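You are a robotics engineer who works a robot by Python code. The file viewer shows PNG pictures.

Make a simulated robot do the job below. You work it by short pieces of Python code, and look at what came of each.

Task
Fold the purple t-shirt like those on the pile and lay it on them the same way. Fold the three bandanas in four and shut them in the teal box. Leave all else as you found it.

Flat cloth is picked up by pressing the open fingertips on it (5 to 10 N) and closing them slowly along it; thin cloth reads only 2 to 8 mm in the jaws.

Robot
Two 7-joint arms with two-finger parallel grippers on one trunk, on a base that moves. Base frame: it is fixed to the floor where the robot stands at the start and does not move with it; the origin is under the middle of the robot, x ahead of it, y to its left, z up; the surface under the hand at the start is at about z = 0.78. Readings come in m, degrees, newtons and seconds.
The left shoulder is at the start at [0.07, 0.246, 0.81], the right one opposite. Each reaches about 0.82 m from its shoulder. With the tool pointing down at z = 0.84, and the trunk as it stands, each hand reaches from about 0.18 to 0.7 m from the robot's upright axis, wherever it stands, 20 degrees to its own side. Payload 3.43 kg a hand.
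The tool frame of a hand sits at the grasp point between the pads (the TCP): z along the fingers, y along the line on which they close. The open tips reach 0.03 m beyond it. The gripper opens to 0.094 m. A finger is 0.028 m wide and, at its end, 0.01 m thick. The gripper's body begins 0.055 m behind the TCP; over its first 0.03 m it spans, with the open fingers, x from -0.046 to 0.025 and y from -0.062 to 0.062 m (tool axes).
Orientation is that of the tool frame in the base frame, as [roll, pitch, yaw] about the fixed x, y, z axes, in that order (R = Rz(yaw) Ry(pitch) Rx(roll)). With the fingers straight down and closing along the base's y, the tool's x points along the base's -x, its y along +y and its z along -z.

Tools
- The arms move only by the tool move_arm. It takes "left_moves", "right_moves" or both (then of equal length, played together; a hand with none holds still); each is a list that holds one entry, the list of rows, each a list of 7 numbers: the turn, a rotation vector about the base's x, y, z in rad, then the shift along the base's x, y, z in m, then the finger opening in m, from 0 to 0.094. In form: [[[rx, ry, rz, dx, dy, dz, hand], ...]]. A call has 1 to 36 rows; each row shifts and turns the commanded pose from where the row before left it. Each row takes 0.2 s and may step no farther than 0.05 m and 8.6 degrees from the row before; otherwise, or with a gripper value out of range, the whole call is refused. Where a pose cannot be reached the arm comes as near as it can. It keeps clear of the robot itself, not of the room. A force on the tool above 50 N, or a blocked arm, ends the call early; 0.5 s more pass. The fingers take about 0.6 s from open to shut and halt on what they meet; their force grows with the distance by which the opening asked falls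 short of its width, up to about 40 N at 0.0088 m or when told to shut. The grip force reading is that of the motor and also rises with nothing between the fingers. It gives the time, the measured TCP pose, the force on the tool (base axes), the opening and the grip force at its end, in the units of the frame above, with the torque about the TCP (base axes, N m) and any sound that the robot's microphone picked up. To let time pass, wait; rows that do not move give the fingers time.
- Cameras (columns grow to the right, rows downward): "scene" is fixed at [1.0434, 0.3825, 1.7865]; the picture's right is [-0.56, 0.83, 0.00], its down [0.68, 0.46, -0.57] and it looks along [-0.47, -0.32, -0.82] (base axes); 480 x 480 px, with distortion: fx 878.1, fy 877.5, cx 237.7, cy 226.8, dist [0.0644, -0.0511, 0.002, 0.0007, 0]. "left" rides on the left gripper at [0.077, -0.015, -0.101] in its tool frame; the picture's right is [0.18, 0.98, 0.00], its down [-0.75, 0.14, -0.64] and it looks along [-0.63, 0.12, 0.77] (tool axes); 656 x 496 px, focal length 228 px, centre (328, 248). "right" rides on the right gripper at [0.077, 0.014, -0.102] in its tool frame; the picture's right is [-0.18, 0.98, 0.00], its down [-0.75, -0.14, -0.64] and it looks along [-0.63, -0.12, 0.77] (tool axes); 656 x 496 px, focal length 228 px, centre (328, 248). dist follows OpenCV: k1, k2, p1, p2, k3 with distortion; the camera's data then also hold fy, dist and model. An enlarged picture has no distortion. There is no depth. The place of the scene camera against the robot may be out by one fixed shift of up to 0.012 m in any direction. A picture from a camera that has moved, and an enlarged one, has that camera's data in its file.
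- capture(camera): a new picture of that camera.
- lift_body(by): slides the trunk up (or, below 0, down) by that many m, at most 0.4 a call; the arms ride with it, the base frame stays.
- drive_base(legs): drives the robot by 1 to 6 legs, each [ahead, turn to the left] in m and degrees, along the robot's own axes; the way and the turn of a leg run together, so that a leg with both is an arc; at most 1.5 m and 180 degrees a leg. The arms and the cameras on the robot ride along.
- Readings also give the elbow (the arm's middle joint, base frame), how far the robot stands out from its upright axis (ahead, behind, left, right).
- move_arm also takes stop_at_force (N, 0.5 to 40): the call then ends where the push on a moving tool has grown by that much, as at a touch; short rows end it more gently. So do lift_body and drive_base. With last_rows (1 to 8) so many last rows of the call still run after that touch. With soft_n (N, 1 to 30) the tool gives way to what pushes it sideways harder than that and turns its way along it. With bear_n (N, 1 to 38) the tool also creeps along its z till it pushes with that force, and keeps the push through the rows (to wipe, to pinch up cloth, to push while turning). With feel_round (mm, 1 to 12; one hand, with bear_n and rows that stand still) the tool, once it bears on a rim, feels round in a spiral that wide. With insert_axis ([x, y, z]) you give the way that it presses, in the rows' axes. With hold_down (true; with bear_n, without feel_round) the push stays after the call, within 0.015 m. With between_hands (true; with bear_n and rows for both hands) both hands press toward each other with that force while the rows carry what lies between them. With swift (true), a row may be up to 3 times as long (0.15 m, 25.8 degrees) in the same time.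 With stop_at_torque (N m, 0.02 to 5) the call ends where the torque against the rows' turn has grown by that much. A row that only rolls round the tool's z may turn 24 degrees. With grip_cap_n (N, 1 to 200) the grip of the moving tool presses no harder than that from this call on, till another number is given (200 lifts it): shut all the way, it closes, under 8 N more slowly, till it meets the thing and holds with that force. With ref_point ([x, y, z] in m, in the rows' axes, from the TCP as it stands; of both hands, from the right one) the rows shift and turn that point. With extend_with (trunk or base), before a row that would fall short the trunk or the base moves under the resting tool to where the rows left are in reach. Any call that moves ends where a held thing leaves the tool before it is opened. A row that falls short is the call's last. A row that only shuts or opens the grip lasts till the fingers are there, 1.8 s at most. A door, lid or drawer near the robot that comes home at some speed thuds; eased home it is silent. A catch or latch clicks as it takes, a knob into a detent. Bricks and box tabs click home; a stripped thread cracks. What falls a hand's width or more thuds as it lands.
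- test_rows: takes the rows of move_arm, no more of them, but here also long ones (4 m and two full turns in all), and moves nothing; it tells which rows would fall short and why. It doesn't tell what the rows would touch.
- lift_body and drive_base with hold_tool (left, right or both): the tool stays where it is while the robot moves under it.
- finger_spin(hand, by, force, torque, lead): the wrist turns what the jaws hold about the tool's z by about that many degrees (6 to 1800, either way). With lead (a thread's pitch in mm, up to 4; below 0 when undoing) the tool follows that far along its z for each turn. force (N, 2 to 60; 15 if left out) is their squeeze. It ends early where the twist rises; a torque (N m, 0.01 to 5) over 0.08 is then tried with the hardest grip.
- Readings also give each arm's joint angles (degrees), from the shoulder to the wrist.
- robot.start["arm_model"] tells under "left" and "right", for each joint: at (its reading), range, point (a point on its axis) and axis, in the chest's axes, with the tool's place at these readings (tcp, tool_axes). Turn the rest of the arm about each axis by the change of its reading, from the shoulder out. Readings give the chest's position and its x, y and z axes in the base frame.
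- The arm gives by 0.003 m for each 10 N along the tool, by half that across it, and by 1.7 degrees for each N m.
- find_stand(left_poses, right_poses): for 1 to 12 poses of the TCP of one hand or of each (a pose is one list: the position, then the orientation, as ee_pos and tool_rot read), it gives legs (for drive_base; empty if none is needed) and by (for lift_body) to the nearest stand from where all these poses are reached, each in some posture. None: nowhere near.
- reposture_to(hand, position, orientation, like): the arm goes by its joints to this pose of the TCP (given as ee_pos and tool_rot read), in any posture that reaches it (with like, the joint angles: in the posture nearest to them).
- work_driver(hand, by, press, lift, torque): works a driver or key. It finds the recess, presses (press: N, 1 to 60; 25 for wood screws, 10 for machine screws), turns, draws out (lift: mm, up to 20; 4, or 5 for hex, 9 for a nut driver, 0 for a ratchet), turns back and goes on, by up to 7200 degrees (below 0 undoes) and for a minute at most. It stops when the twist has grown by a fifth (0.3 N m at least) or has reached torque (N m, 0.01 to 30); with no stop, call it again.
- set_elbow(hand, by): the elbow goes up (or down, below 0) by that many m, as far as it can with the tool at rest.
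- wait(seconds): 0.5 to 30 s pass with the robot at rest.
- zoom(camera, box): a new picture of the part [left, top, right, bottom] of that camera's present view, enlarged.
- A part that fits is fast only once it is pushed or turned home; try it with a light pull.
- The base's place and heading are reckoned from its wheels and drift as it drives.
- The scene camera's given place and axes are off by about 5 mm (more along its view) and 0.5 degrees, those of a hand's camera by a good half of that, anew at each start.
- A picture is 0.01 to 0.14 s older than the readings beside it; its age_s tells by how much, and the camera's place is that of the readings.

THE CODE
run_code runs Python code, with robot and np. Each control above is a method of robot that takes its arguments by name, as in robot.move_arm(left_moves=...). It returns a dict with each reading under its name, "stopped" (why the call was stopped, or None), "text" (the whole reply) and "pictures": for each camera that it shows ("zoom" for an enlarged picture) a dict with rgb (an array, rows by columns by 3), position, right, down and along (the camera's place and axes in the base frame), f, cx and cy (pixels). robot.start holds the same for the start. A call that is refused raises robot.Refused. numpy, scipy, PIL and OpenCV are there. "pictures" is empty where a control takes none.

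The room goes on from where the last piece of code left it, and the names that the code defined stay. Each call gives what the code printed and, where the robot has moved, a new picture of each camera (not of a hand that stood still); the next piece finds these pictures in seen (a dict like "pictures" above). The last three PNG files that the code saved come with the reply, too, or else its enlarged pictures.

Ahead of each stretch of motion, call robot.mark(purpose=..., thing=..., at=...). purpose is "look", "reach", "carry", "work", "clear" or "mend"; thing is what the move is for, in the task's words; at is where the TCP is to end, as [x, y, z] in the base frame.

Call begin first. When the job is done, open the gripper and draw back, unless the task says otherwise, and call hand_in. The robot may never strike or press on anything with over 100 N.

Request:
begin()

```text
The code runs in /workdir/runs/start0.
time_s: 0.0
left_ee_pos: [0.4175, 0.209, 1.0155]
left_tool_rot: [-180.0, 0.0, 180.0]
left_wrist_force: [0.0, 0.0, 0.0]
left_ft_torque: [0.0, 0.0, 0.0]
left_width: 0.094
left_grasp_force: 0.1
left_joint angles: [159.9, 31.9, 56.8, 76.5, 25.1, -151.3, 101.3]
left_elbow: [0.174, 0.378, 1.048]
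right_ee_pos: [0.3793, -0.1879, 0.9875]
right_tool_rot: [-179.8, 0.1, -179.9]
right_wrist_force: [0.0, 0.0, 0.0]
right_ft_torque: [0.0, 0.0, 0.0]
right_width: 0.094
right_grasp_force: 0.0
right_joint angles: [157.3, 39.1, 66.8, 90.2, 20.4, -147.5, 110.3]
right_elbow: [0.174, -0.408, 1.029]
trunk travel left (down, up): [-0.39, 0.45]
robot x, y, heading: [-0.0036, 0.0017, -0.3]
stands out: [0.47, 0.27, 0.46, 0.49]
chest position: [-0.0, -0.0, 0.8102]
chest axes: [[1.0, 0.0, -0.0001], [0.0, 1.0, 0.0], [0.0001, 0.0, 1.0]]
at 0 s; pictures: scene, right, left
```

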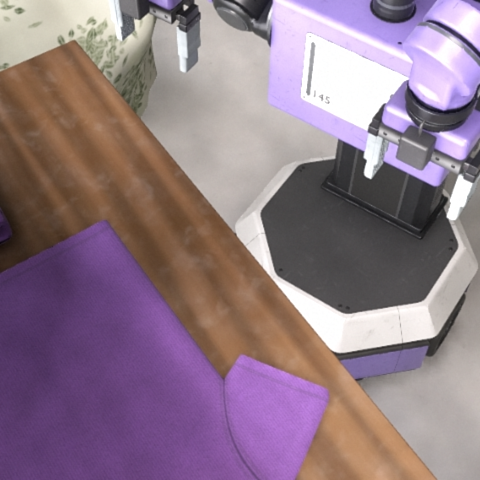

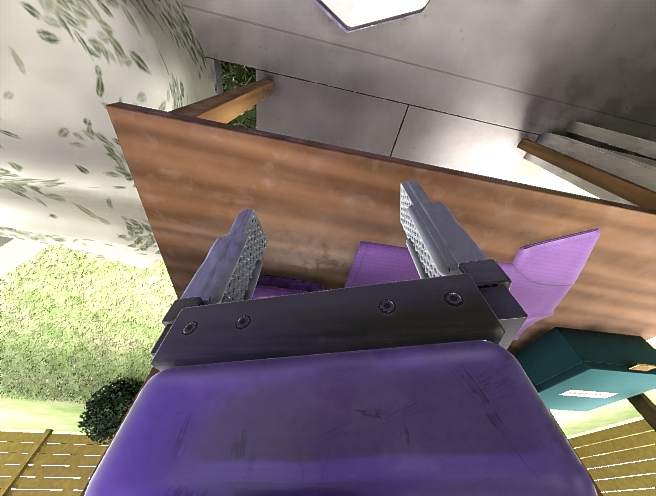

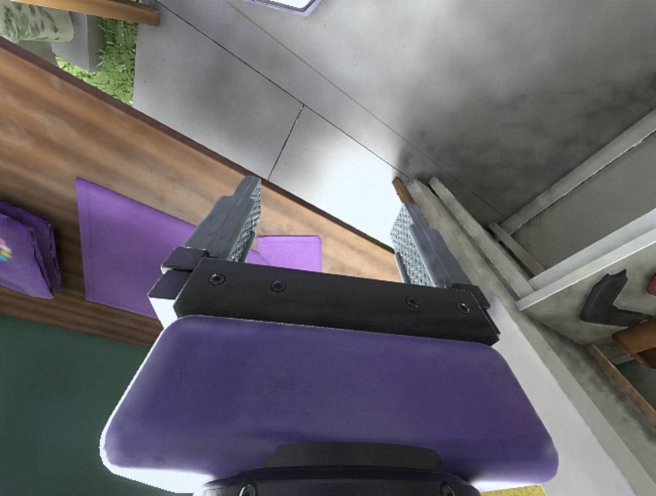

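```python
import numpy as np, cv2, json
from PIL import Image
s=robot.start
for k,v in s.items():
    if k not in('pictures','text'): print(k, v)
for c,p in s['pictures'].items():
    print(c,{k:v for k,v in p.items() if k!='rgb'})
    Image.fromarray(p['rgb']).resize((p['rgb'].shape[1]*2,p['rgb'].shape[0]*2),Image.LANCZOS).save(f'start_{c}.png')
print([m for m in dir(robot) if not m.startswith('_')])
```

```text
stopped None
time_s 0.0
left_ee_pos [0.4175, 0.209, 1.0155]
left_tool_rot [-180.0, 0.0, 180.0]
left_wrist_force [0.0, 0.0, 0.0]
left_ft_torque [0.0, 0.0, 0.0]
left_width 0.094
left_grasp_force 0.1
left_joint angles [159.9, 31.9, 56.8, 76.5, 25.1, -151.3, 101.3]
left_elbow [0.174, 0.378, 1.048]
right_ee_pos [0.3793, -0.1879, 0.9875]
right_tool_rot [-179.8, 0.1, -179.9]
right_wrist_force [0.0, 0.0, 0.0]
right_ft_torque [0.0, 0.0, 0.0]
right_width 0.094
right_grasp_force 0.0
right_joint angles [157.3, 39.1, 66.8, 90.2, 20.4, -147.5, 110.3]
right_elbow [0.174, -0.408, 1.029]
trunk travel left (down, up) [-0.39, 0.45]
robot x, y, heading [-0.0036, 0.0017, -0.3]
stands out [0.47, 0.27, 0.46, 0.49]
chest position [-0.0, -0.0, 0.8102]
chest axes [[1.0, 0.0, -0.0001], [0.0, 1.0, 0.0], [0.0001, 0.0, 1.0]]
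arm_model {'left': {'at': [159.91, 31.93, 56.82, 76.48, 25.12, -151.34, 101.35], 'range': [[-66.0, 170.0], [-23.0, 147.0], [-147.0, 147.0], [2.0, 144.0], [-164.0, 164.0], [-164.0, 164.0], [-172.0, 172.0]], 'point': [[0.0699, 0.1771, 0.0001], [0.0699, 0.2463, 0.0001], [0.0952, 0.2922, 0.0693], [0.1741, 0.3783, 0.2376], [0.2545, 0.3378, 0.3027], [0.4172, 0.2088, 0.3954], [0.4173, 0.2089, 0.3404]], 'axis': [[0.0, -1.0, 0.0], [-0.9392, 0.0, 0.3434], [-0.2914, -0.5288, -0.7971], [0.6866, 0.4645, -0.5592], [-0.7157, 0.567, -0.4077], [-0.8494, 0.1694, 0.4999], [-0.0005, -0.0008, 1.0]], 'slides': [False, False, False, False, False, False, False], 'tcp': [0.4173, 0.209, 0.2054], 'tool_axes': [[-1.0, -0.0007, -0.0005], [-0.0007, 1.0, 0.0008], [0.0005, 0.0008, -1.0]]}, 'right': {'at': [157.33, 39.13, 66.81, 90.21, 20.4, -147.53, 110.27], 'range': [[-66.0, 170.0], [-23.0, 147.0], [-147.0, 147.0], [2.0, 144.0], [-164.0, 164.0], [-164.0, 164.0], [-172.0, 172.0]], 'point': [[0.0699, -0.1771, 0.0001], [0.0699, -0.2463, 0.0001], [0.0959, -0.3011, 0.0623], [0.1739, -0.4079, 0.2187], [0.2455, -0.3499, 0.2808], [0.3787, -0.1872, 0.3674], [0.3789, -0.1874, 0.3124]], 'axis': [[0.0, -1.0, 0.0], [0.9228, 0.0, -0.3853], [0.2989, -0.631, 0.7158], [-0.7525, 0.3055, 0.5835], [0.5858, 0.7153, 0.381], [0.8129, 0.2996, -0.4995], [0.0023, -0.0039, -1.0]], 'slides': [False, False, False, False, False, False, False], 'tcp': [0.3792, -0.188, 0.1774], 'tool_axes': [[-1.0, -0.0019, -0.0022], [-0.0019, 1.0, -0.0039], [0.0023, -0.0039, -1.0]]}}
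scene {'position': array([1.0434, 0.3825, 1.7865]), 'right': array([-0.565 ,  0.8251,  0.    ]), 'down': array([ 0.6773,  0.4638, -0.5711]), 'along': array([-0.4712, -0.3227, -0.8209]), 'f': 878.1, 'cx': 237.7, 'cy': 226.8, 'fy': 877.5, 'dist': array([ 0.0644, -0.0511,  0.002 ,  0.0007,  0.    ]), 'model': 'radial', 'age_s': 0.031}
right {'position': array([ 0.3017, -0.1723,  1.0884]), 'right': array([ 0.1816,  0.9833, -0.0035]), 'down': array([ 0.7519, -0.1365,  0.645 ]), 'along': array([ 0.6338, -0.1197, -0.7641]), 'f': 228.3, 'cx': 328.0, 'cy': 248.0, 'age_s': 0.029}
left {'position': array([0.3411, 0.1942, 1.118 ]), 'right': array([-1.855e-01,  9.827e-01,  1.000e-04]), 'down': array([0.7525, 0.142 , 0.6432]), 'along': array([ 0.632 ,  0.1193, -0.7657]), 'f': 228.3, 'cx': 328.0, 'cy': 248.0, 'age_s': 0.048}
['Refused', 'start']
at 0 s; pictures: start_scene.png, start_right.png, start_left.png
```

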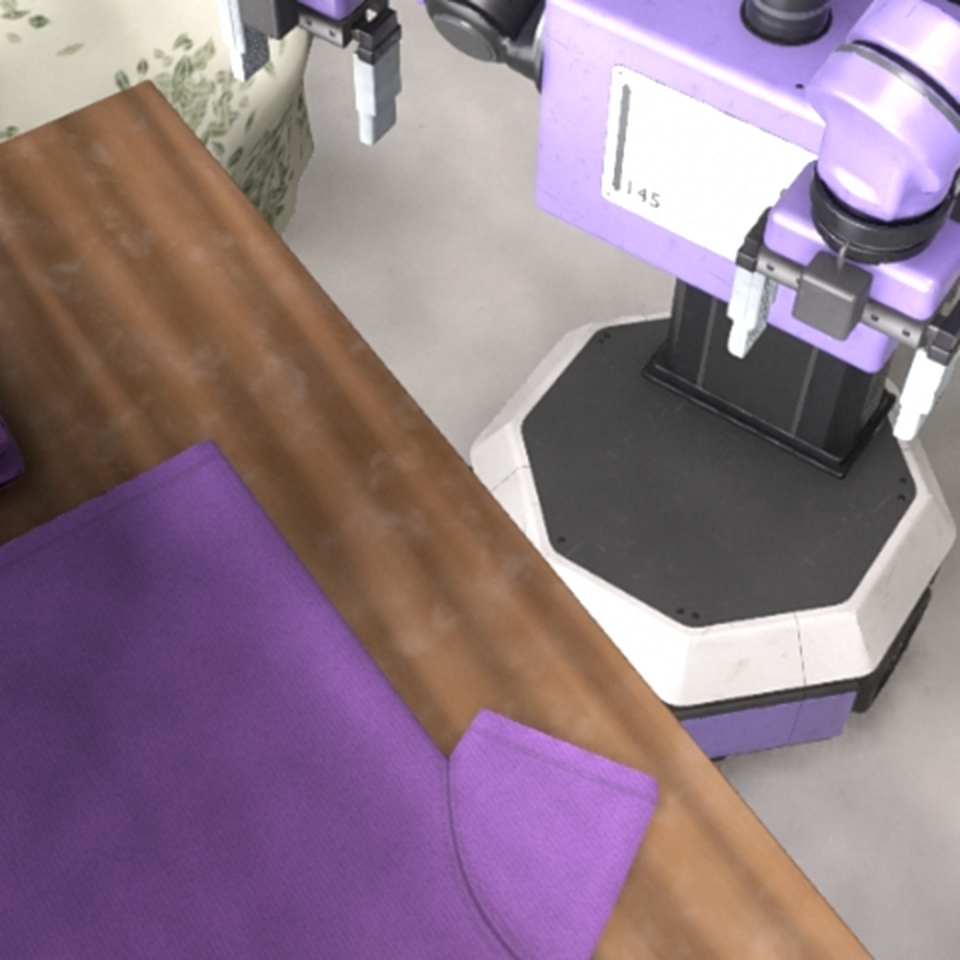

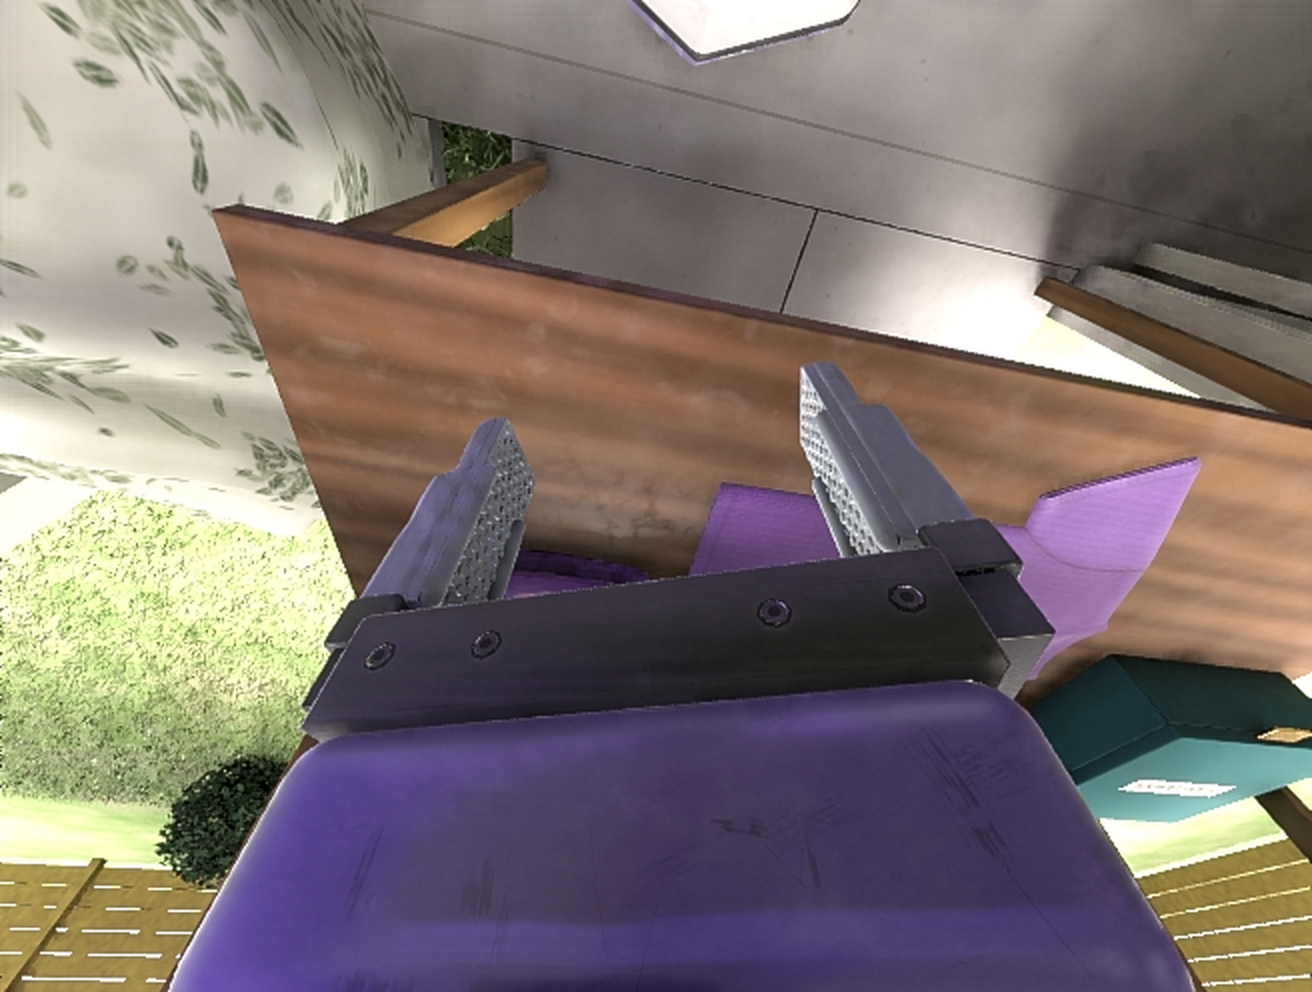

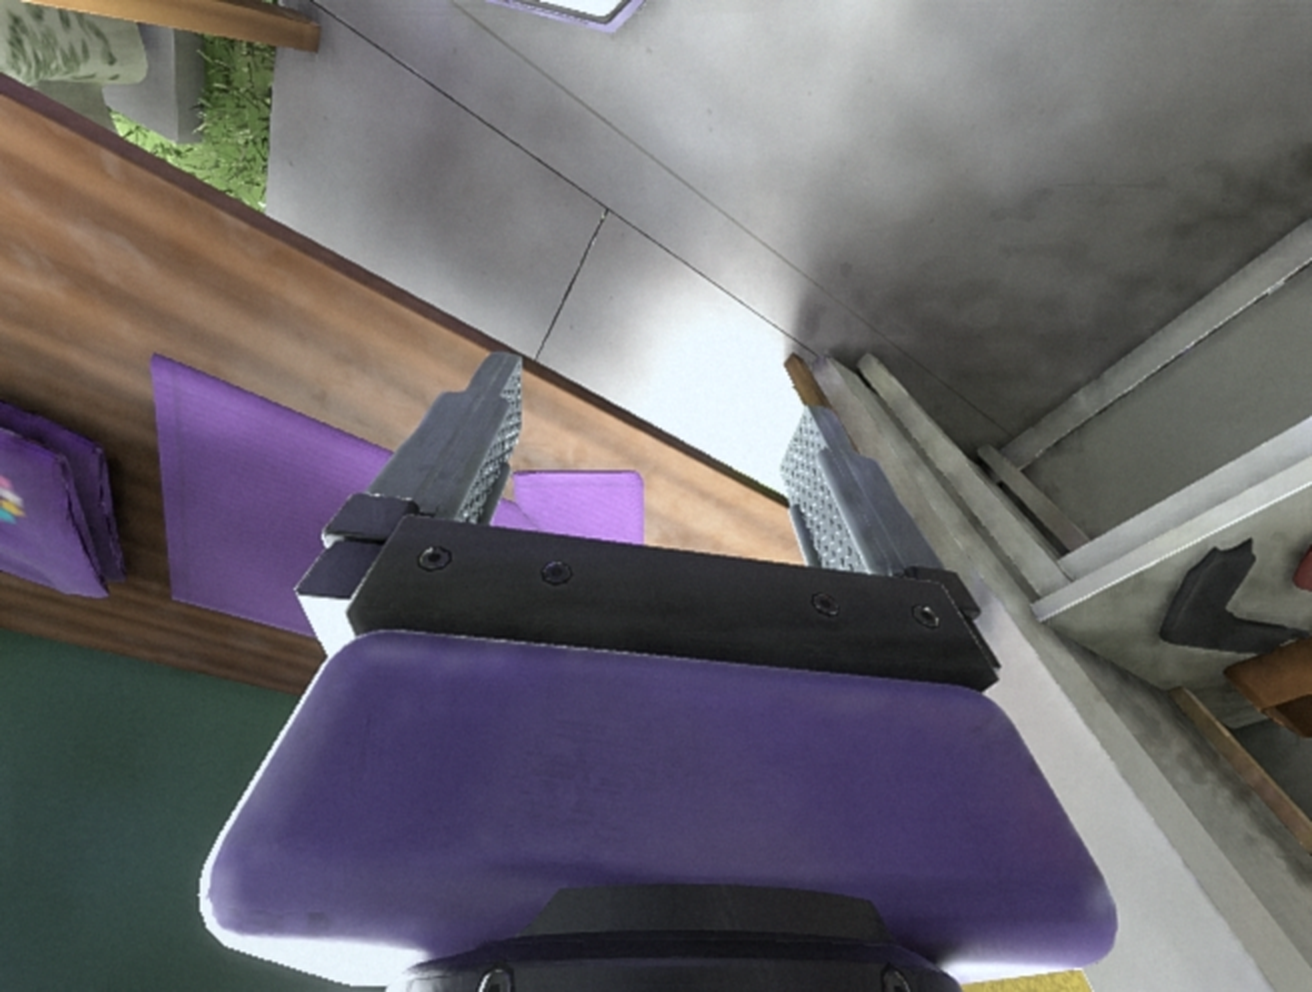

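```python
from scipy.spatial.transform import Rotation as Rot
ZT=0.78
def proj(p,P):
    P=np.asarray(P,float); d=P-p['position']
    X=d@p['right'];Y=d@p['down'];Z=d@p['along']
    Z=np.where(Z>1e-4,Z,np.nan)
    x=X/Z;y=Y/Z
    if p.get('dist') is not None:
        k1,k2,p1,p2,k3=p['dist'];r2=x*x+y*y
        bad=r2>0.6
        c=1+k1*r2+k2*r2**2+k3*r2**3
        x,y=x*c+2*p1*x*y+p2*(r2+2*x*x),y*c+p1*(r2+2*y*y)+2*p2*x*y
        x=np.where(bad,np.nan,x)
    return np.stack([p['cx']+p['f']*x,p['cy']+p.get('fy',p['f'])*y],-1)
def ray(p,u,v):
    if p.get('dist') is not None:
        K=np.array([[p['f'],0,p['cx']],[0,p.get('fy',p['f']),p['cy']],[0,0,1]])
        x,y=cv2.undistortPoints(np.array([[[u,v]]],float),K,np.array(p['dist']))[0,0]
    else:
        x=(u-p['cx'])/p['f'];y=(v-p['cy'])/p.get('fy',p['f'])
    d=x*p['right']+y*p['down']+p['along']
    return d/np.linalg.norm(d)
def hit(p,u,v,z=ZT):
    d=ray(p,u,v);t=(z-p['position'][2])/d[2]
    return p['position']+t*d
def tri(obs):
    A=np.zeros((3,3));b=np.zeros(3)
    for p,u,v in obs:
        d=ray(p,u,v);M=np.eye(3)-np.outer(d,d);A+=M;b+=M@p['position']
    X=np.linalg.solve(A,b)
    return X,[float(np.linalg.norm(np.cross(X-p['position'],ray(p,u,v)))) for p,u,v in obs]
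def ortho(p,xr,yr,z=ZT,res=0.002,O=np.zeros(2),ang=0,grid=0.1):
    # image up = +x, left = +y in the frame (O,ang)
    xs=np.arange(xr[1],xr[0],-res);ys=np.arange(yr[1],yr[0],-res)
    Yg,Xg=np.meshgrid(ys,xs)
    c,s_=np.cos(np.radians(ang)),np.sin(np.radians(ang))
    P=np.stack([O[0]+c*Xg-s_*Yg,O[1]+s_*Xg+c*Yg,np.full_like(Xg,z)],-1)
    uv=np.nan_to_num(proj(p,P),nan=-10).astype(np.float32)
    im=cv2.remap(p['rgb'],uv[...,0],uv[...,1],cv2.INTER_CUBIC)
    if grid:
        ov=im.copy()
        for x in np.arange(np.ceil(xr[0]/grid)*grid,xr[1],grid):
            r=int(round((xr[1]-x)/res));cv2.line(ov,(0,r),(im.shape[1],r),(255,255,0),1)
        for y in np.arange(np.ceil(yr[0]/grid)*grid,yr[1],grid):
            r=int(round((yr[1]-y)/res));cv2.line(ov,(r,0),(r,im.shape[0]),(255,255,0),1)
        im=cv2.addWeighted(im,0.75,ov,0.25,0)
        for x in np.arange(np.ceil(xr[0]/grid)*grid,xr[1],grid):
            r=int(round((xr[1]-x)/res));cv2.putText(im,f'{x:.2f}',(2,r-2),0,0.4,(255,255,255),1)
        for y in np.arange(np.ceil(yr[0]/grid)*grid,yr[1],grid):
            r=int(round((yr[1]-y)/res));cv2.putText(im,f'{y:.2f}',(r+2,12),0,0.4,(255,255,255),1)
    return im
def save(im,n): Image.fromarray(im).save(n)
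P0=s['pictures']
for c in P0: save(ortho(P0[c],(0,1.7),(-0.9,1.3)),f'o_{c}.png')
print(hit(P0['scene'],74,40),hit(P0['scene'],437,480),hit(P0['scene'],0,72))
print(hit(P0['right'],107,104))
```

```text
[ 0.30978173 -0.44384125  0.78      ] [0.62943584 0.37770655 0.78      ] [ 0.43156432 -0.49263626  0.78      ]
[ 0.29740675 -0.43260367  0.78      ]
at 0 s; pictures: o_scene.png, o_right.png, o_left.png
```

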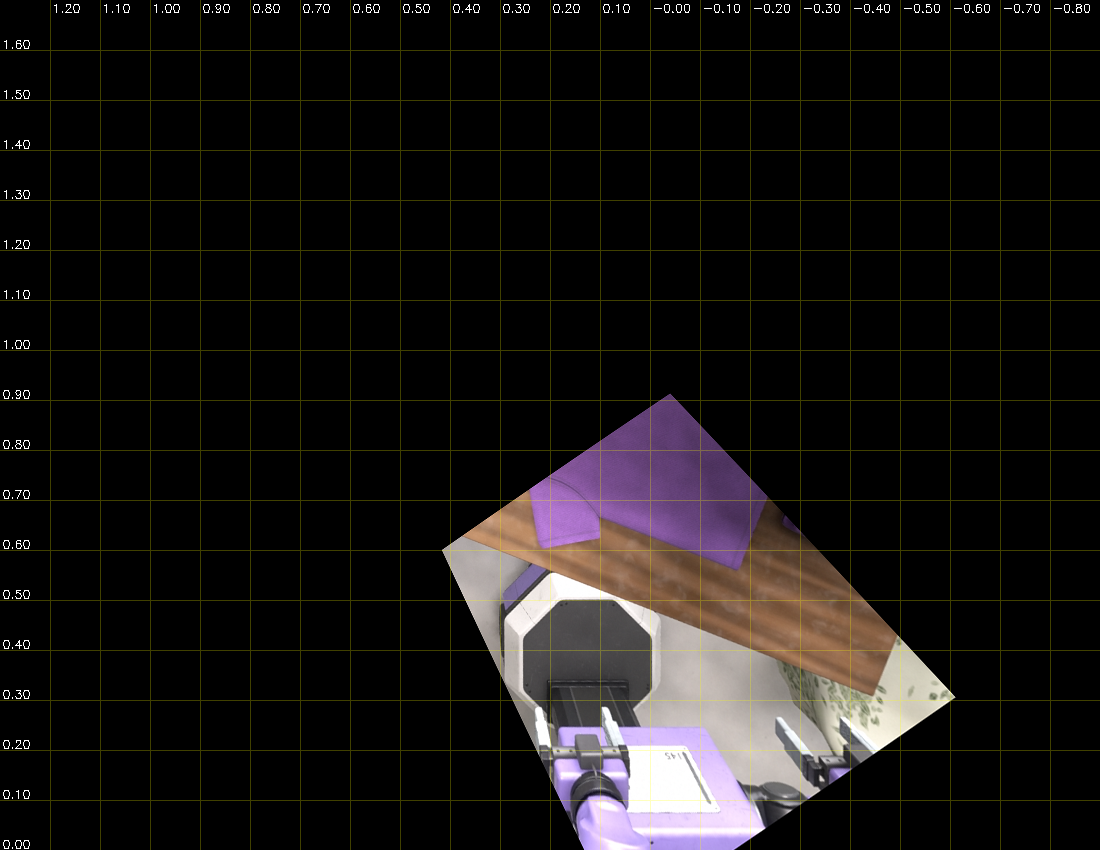

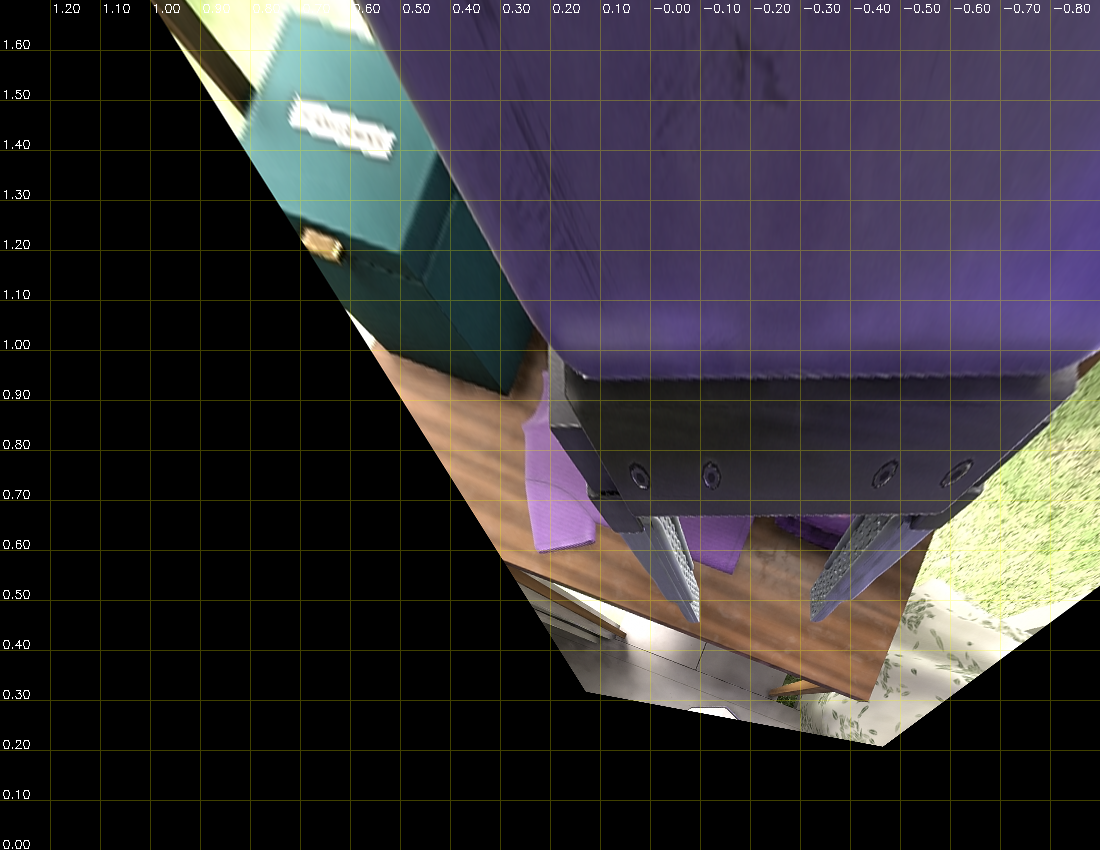

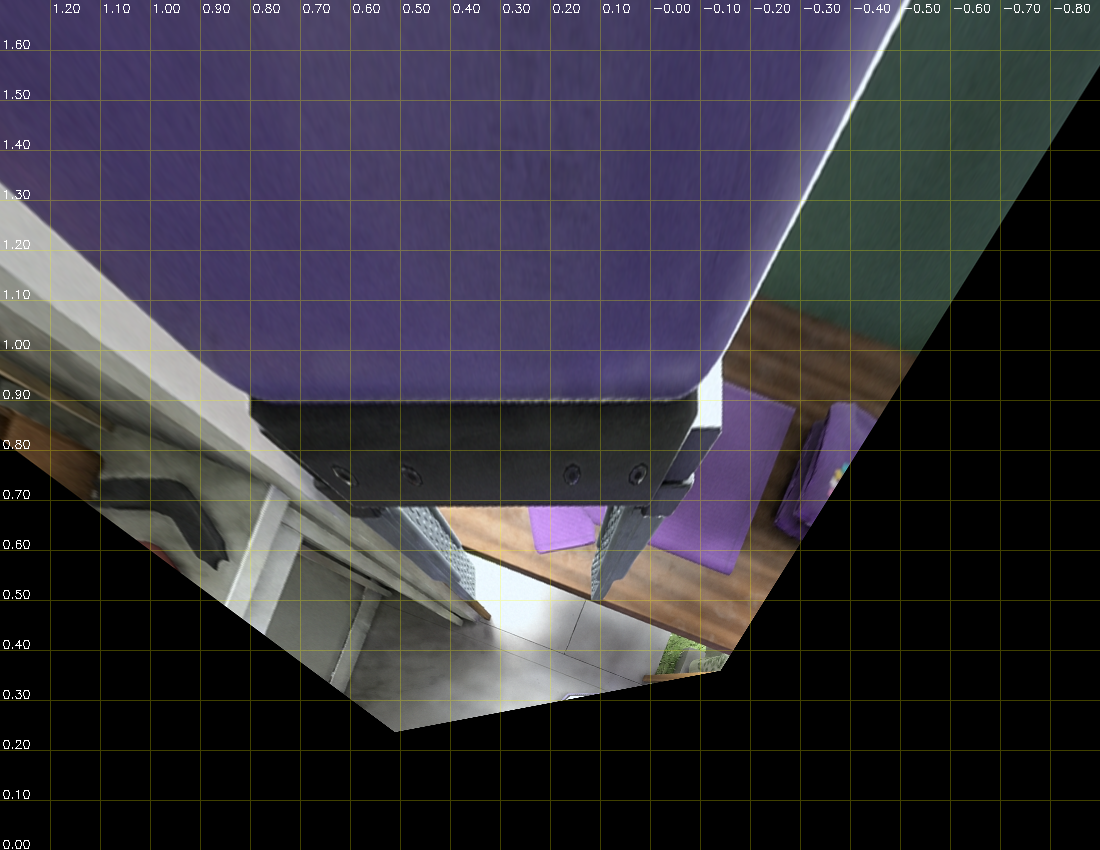

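```python
def zm(cam,box,name,rot=True):
    r=robot.zoom(camera=cam,box=box); p=r['pictures']['zoom']
    im=p['rgb']; 
    save(np.ascontiguousarray(im[::-1,::-1]) if rot and cam!='scene' else im,name); return p
z1=zm('left',[0,150,160,330],'z1.png')
z2=zm('right',[490,290,656,440],'z2.png')
z3=zm('left',[456,200,656,420],'z3.png')
print(z1['rgb'].shape,{k:v for k,v in z1.items() if k!='rgb'})
```

```text
(496, 656, 3) {'position': array([0.3411, 0.1942, 1.118 ]), 'right': array([-1.855e-01,  9.827e-01,  1.000e-04]), 'down': array([0.7525, 0.142 , 0.6432]), 'along': array([ 0.632 ,  0.1193, -0.7657]), 'f': 629.0, 'cx': 903.8, 'cy': 270.0, 'age_s': 0.048}
at 0 s; pictures: z1.png, z2.png, z3.png
```

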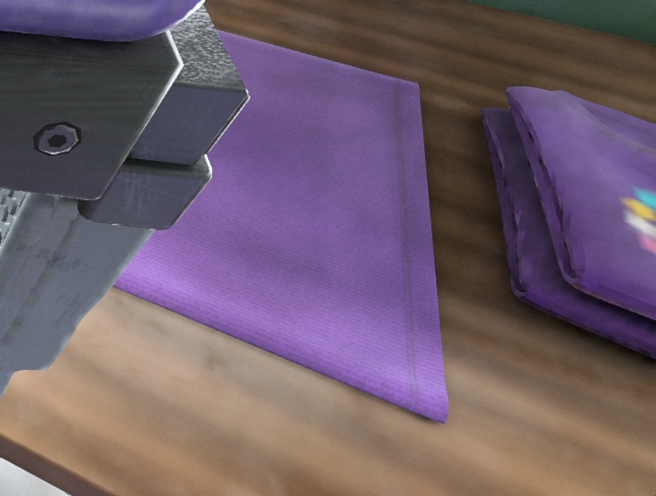

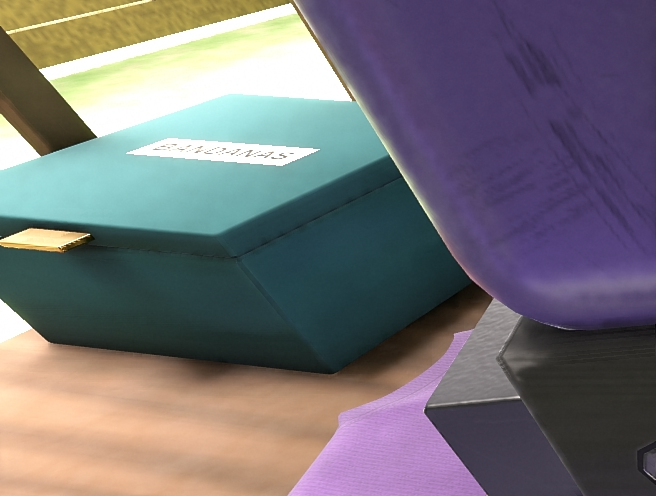

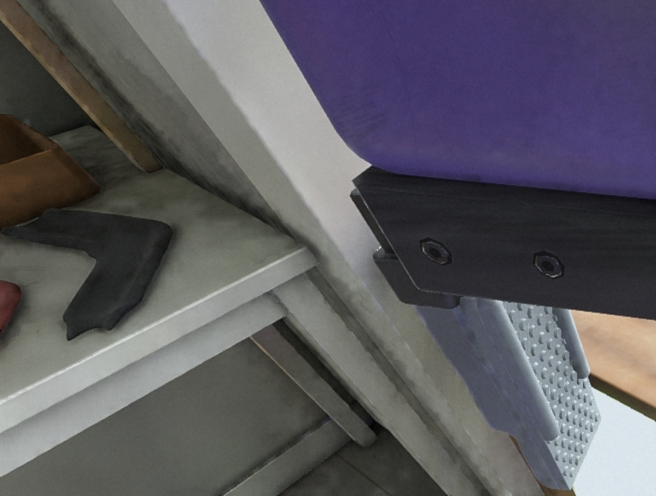

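```python
from scipy.interpolate import PchipInterpolator
R0=Rot.from_matrix(np.diag([-1.,1,-1]))
def RZ(a): return Rot.from_euler('z',a,degrees=True)
def RY(a): return Rot.from_euler('y',a,degrees=True)
def RX(a): return Rot.from_euler('x',a,degrees=True)
def ori(yaw=0,pitch=0,roll=0): return RZ(yaw)*RY(-pitch)*RX(roll)*R0
S={k:v for k,v in s.items() if k not in('pictures','text')}
GRIP={'left':0.094,'right':0.094}
def upd(r,show=True):
    for k,v in r.items():
        if k not in('pictures','text'): S[k]=v
    if show:
        print('t',r.get('time_s'),'stopped:',r.get('stopped'))
        for h in('left','right'):
            if h+'_ee_pos' in r: print(' ',h,r[h+'_ee_pos'],r[h+'_tool_rot'],'F',r.get(h+'_wrist_force'),'w',r.get(h+'_width'),'g',r.get(h+'_grasp_force'))
        for l in r['text'].split('\n'):
            if not l.startswith(('left_','right_','time_s','trunk','robot x','stands','chest')): print('  |',l)
    return r
def pose(h): return np.array(S[h+'_ee_pos'],float),Rot.from_euler('xyz',S[h+'_tool_rot'],degrees=True)
def plan(paths,step=0.04,dang=7.5,start=None,minrows=1):
    # paths: {hand:[(pos,Rot,width),...]} all of equal length; smooth through the way points
    hs=list(paths);n=len(paths[hs[0]]);W={}
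    for h in hs:
        p,R=start[h][:2] if start else pose(h)
        w=start[h][2] if start else GRIP[h]
        L=[(p,R,w)]
        for (a,b,c) in paths[h]:
            L.append((L[-1][0] if a is None else np.array(a,float),L[-1][1] if b is None else b,L[-1][2] if c is None else c))
        W[h]=L
    T=[0]
    for i in range(n):
        T.append(T[-1]+max(1e-2,max(max(np.linalg.norm(W[h][i+1][0]-W[h][i][0])/step,np.degrees((W[h][i+1][1]*W[h][i][1].inv()).magnitude())/dang) for h in hs)))
    T=np.array(T);N=max(minrows,int(np.ceil(T[-1]-1e-6)))
    while True:
        ts=np.linspace(0,T[-1],N+1);out={};ok=True
        for h in hs:
            P=PchipInterpolator(T,np.array([x[0] for x in W[h]]))(ts)
            Rs=[];ws=np.interp(ts,T,[x[2] for x in W[h]])
            for t in ts:
                i=min(np.searchsorted(T,t,side='right')-1,n-1);f=(t-T[i])/(T[i+1]-T[i])
                Rs.append(Rot.from_rotvec((W[h][i+1][1]*W[h][i][1].inv()).as_rotvec()*f)*W[h][i][1])
            rows=[]
            for k in range(N):
                rv=(Rs[k+1]*Rs[k].inv()).as_rotvec();d=P[k+1]-P[k]
                if np.linalg.norm(d)>0.0495 or np.degrees(np.linalg.norm(rv))>8.5: ok=False
                rows.append([float(x) for x in(*rv,*d,np.clip(ws[k+1],0,0.094))])
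            out[h]=rows
        if ok: return out
        N+=1
def test(paths,**k):
    rows=plan(paths,**k)
    if len(next(iter(rows.values())))>36: rows={h:compress(v) for h,v in rows.items()}
    r=robot.test_rows(**{h+'_moves':[v] for h,v in rows.items()});print(r['text']);return r
def compress(rows):
    out=[]
    for i in range(0,len(rows),2):
        c=rows[i:i+2];R=Rot.identity();d=np.zeros(3)
        for r in c: R=Rot.from_rotvec(r[:3])*R;d+=r[3:6]
        out.append([float(x) for x in(*R.as_rotvec(),*d,c[-1][6])])
    return out if len(out)<=36 else compress(out)
def send(rows,show=True,**kw):
    N=len(next(iter(rows.values())))
    nch=int(np.ceil(N/36));sz=int(np.ceil(N/nch))
    for i in range(0,N,sz):
        r=robot.move_arm(**{h+'_moves':[v[i:i+sz]] for h,v in rows.items()},**kw)
        for h,v in rows.items(): GRIP[h]=v[i:i+sz][-1][6]
        upd(r,show and (i+sz>=N or r['stopped'] is not None))
        if r['stopped']: break
    return r
def go(paths,step=0.04,dang=7.5,minrows=1,show=True,**kw):
    return send(plan(paths,step,dang,minrows=minrows),show,**kw)
look={'left':[([0.50,0.25,1.30],ori(5,42),None)],'right':[([0.48,-0.22,1.30],ori(-20,38),None)]}
test(look)
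```

```text
left hand would fall short: row 6, 7, 8, 9 (row 6: joint 6 at its end (1 is at the shoulder); short by 0.032 m and 4.0 degrees; the last pose is in reach with the trunk moved by 0.15 m; with extend_with the robot looks for a place from which the rows are in reach)
right hand would fall short: row 6, 7, 8, 9 (row 6: joint 6 at its end (1 is at the shoulder); short by 0.018 m and 2.0 degrees; the last pose is in reach with the trunk moved by 0.15 m; with extend_with the robot looks for a place from which the rows are in reach)
at 0 s; pictures: scene
```

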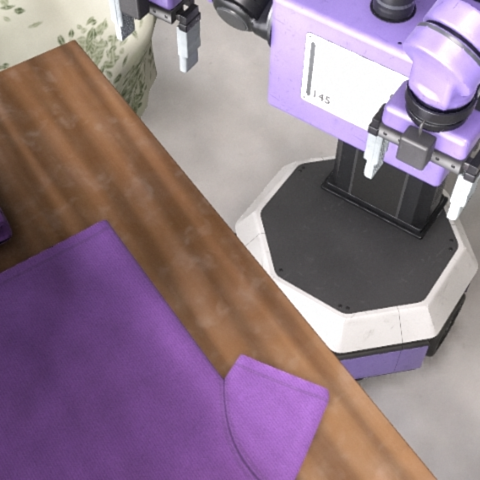

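```python
robot.mark(purpose='look',thing='the pile, the purple t-shirt and the bandanas',at=[0.53,0.22,1.30])
r=upd(robot.lift_body(by=0.22))
look={'left':[([0.53,0.22,1.30],ori(5,38),None)],'right':[([0.50,-0.22,1.28],ori(-20,35),None)]}
t=test(look)
if 'short' not in t['text']:
    r=go(look)
```

```text
t 3.1 stopped: None
  left [0.4178, 0.2085, 1.2342] [-180.0, 0.0, 180.0] F [0.1, -0.2, -0.2] w 0.094 g 0.0
  right [0.3795, -0.1878, 1.2069] [-179.8, 0.1, -179.9] F [-0.1, -0.2, -0.4] w 0.094 g 0.1
every row is in reach
t 5.0 stopped: None
  left [0.5301, 0.2203, 1.3017] [179.6, 37.9, -175.0] F [-1.2, -1.7, 1.2] w 0.094 g 0.1
  right [0.5, -0.2203, 1.2806] [-180.0, 34.8, 160.0] F [-1.1, -0.5, -1.4] w 0.094 g 0.1
  | left joints allow a turn about the tool's z of: [280.0, -110.0]
  | right joints allow a turn about the tool's z of: [80.0, -300.0]
at 5 s; pictures: scene, right, left
```

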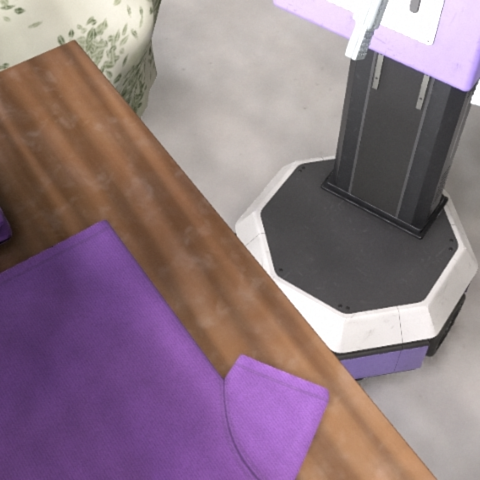

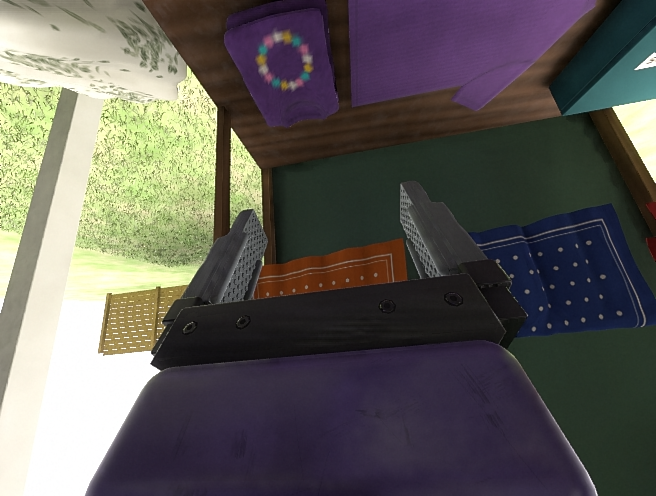

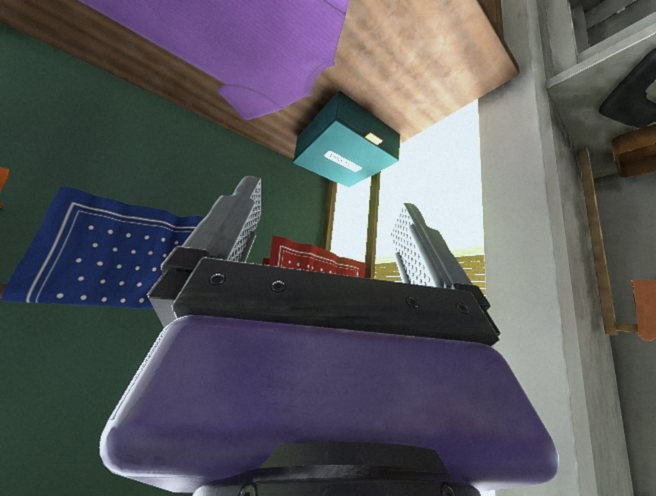

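```python
def up(p,name,k=2):
    im=np.ascontiguousarray(p['rgb'][::-1,::-1])
    Image.fromarray(im).resize((im.shape[1]*k,im.shape[0]*k),Image.LANCZOS).save(name)
P1={c:dict(seen[c]) for c in seen}
up(P1['left'],'l.png');up(P1['right'],'r.png')
zp=zm('right',[200,0,380,136],'z1.png')
```

```text
at 5 s; pictures: l.png, r.png, z1.png
```

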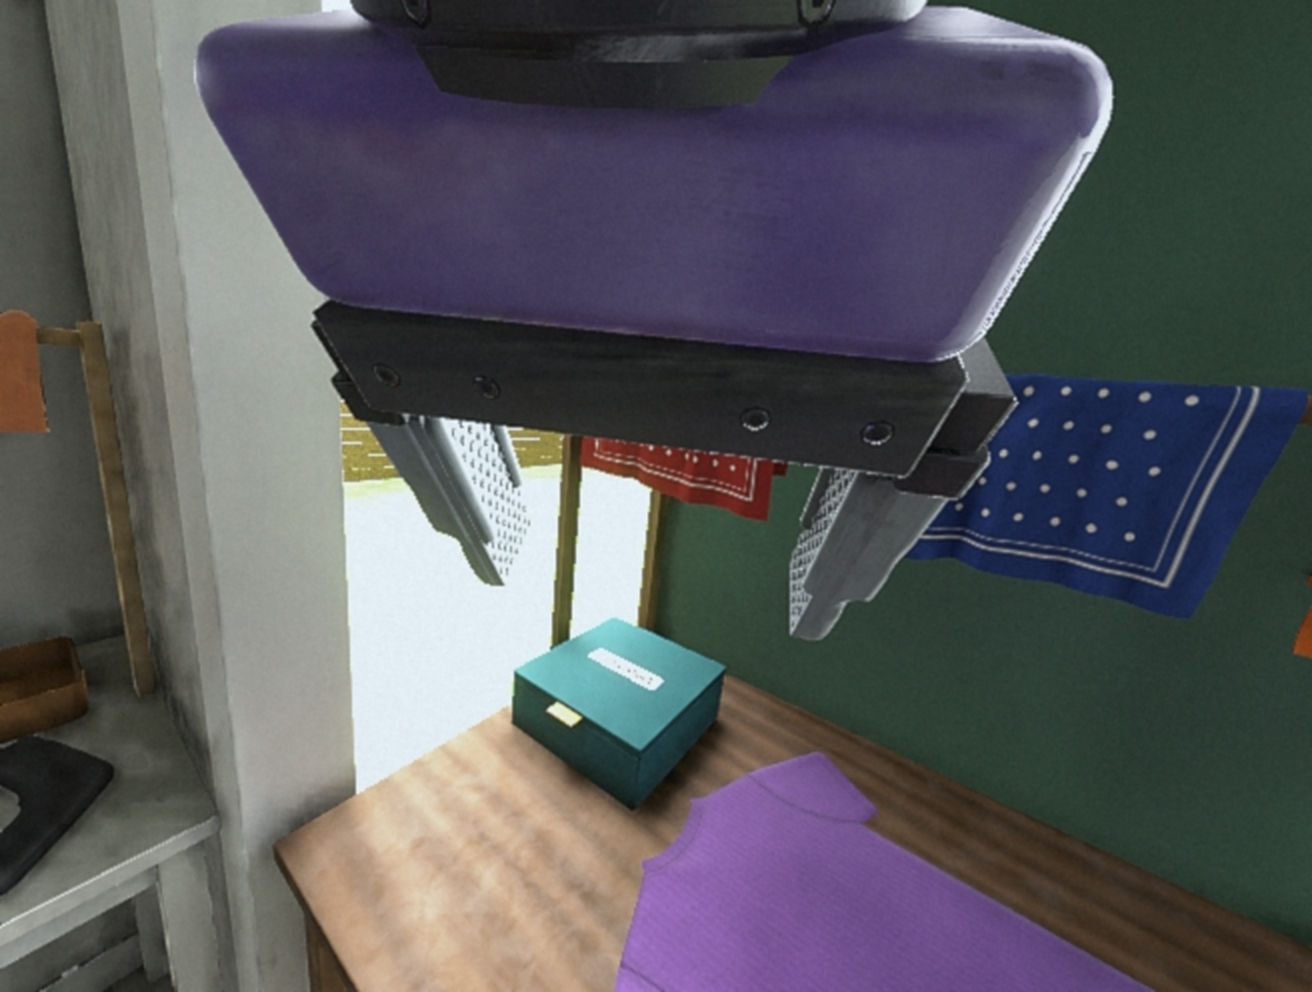

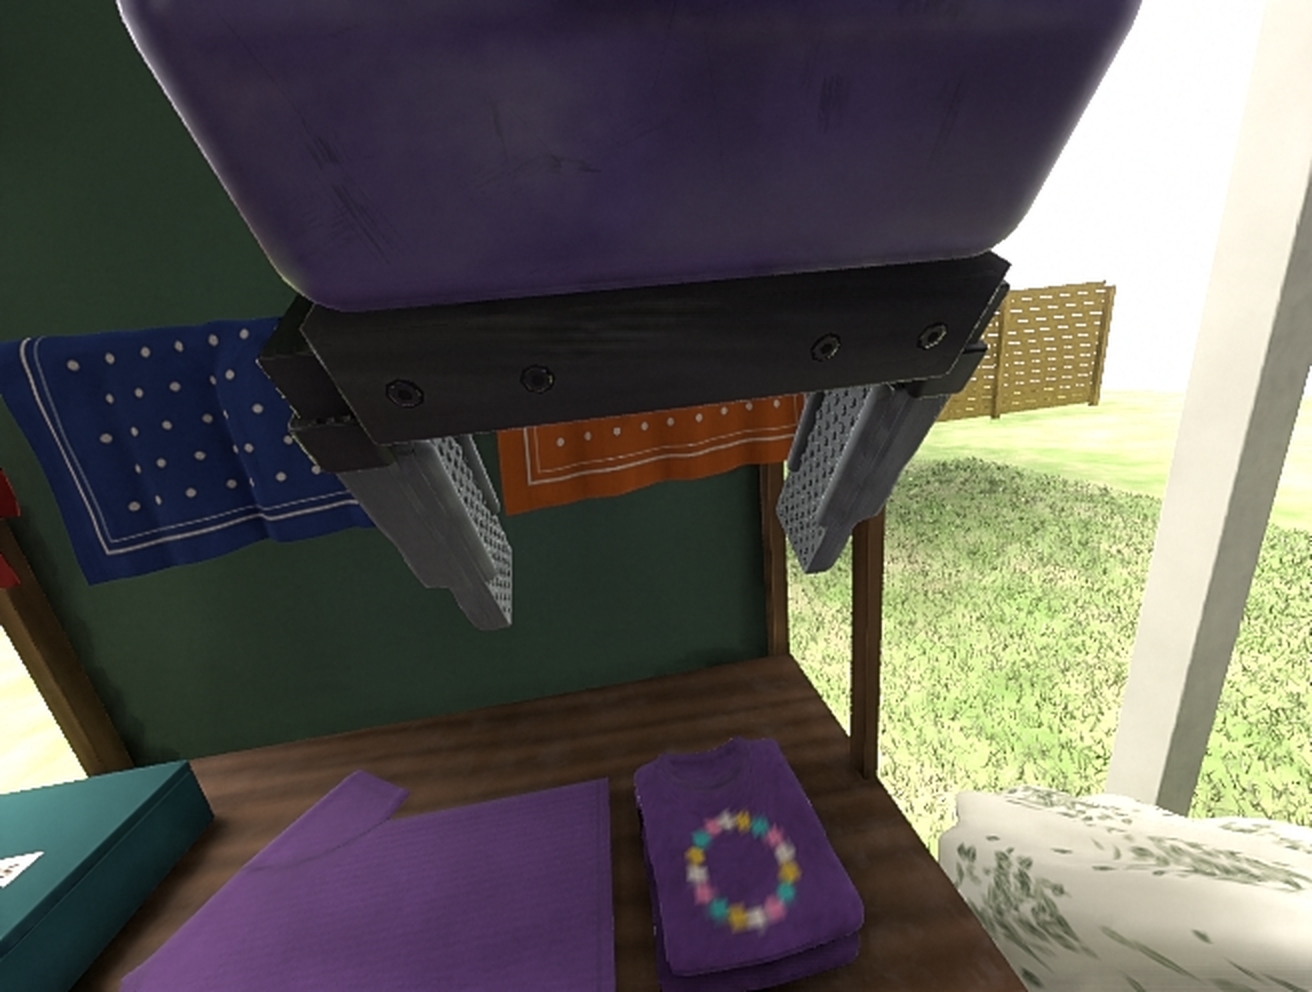

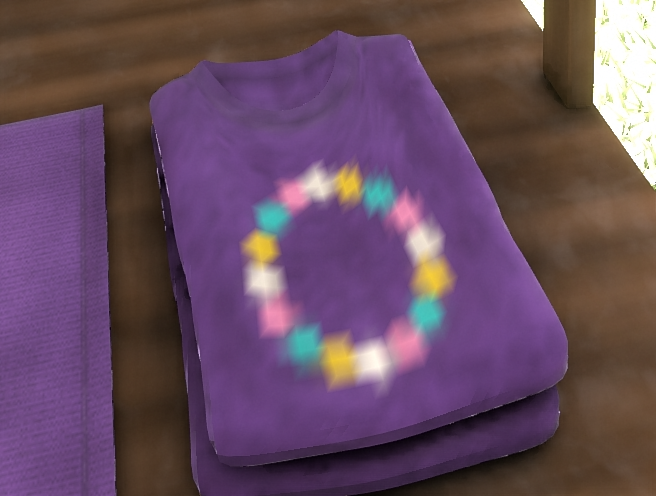

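```python
a=hit(P0['right'],107,104);b=hit(P1['left'],(1312-275)/2,(992-848)/2)
print(a,b,np.linalg.norm(a-b),np.degrees(np.arctan2(*(b-a)[:2])))
TO=a[:2].copy();TA=-np.degrees(np.arctan2(*(b-a)[:2]))
def B(u,v,z=ZT):
    c,s_=np.cos(np.radians(TA)),np.sin(np.radians(TA))
    return np.array([TO[0]+c*u-s_*v,TO[1]+s_*u+c*v,z])
def T(P):
    c,s_=np.cos(np.radians(TA)),np.sin(np.radians(TA));d=np.array(P[:2])-TO
    return np.round(np.array([c*d[0]+s_*d[1],-s_*d[0]+c*d[1],P[2]]),4)
def ot(p,name,ur=(-0.1,0.8),vr=(-0.1,1.4),z=ZT,res=0.00125,grid=0.1):
    im=ortho(p,ur,vr,z,res,TO,TA,grid)
    if name: save(im,name)
    return im
ot(P1['left'],'o1.png');ot(P1['right'],'o2.png');ot(P0['scene'],'o3.png')
print(T([0,0,0]))
```

```text
[ 0.29740675 -0.43260367  0.78      ] [0.73389366 0.66598685 0.78      ] 1.1821260347366365 21.668685313568297
[-0.4361  0.2922  0.    ]
at 5 s; pictures: o1.png, o2.png, o3.png
```

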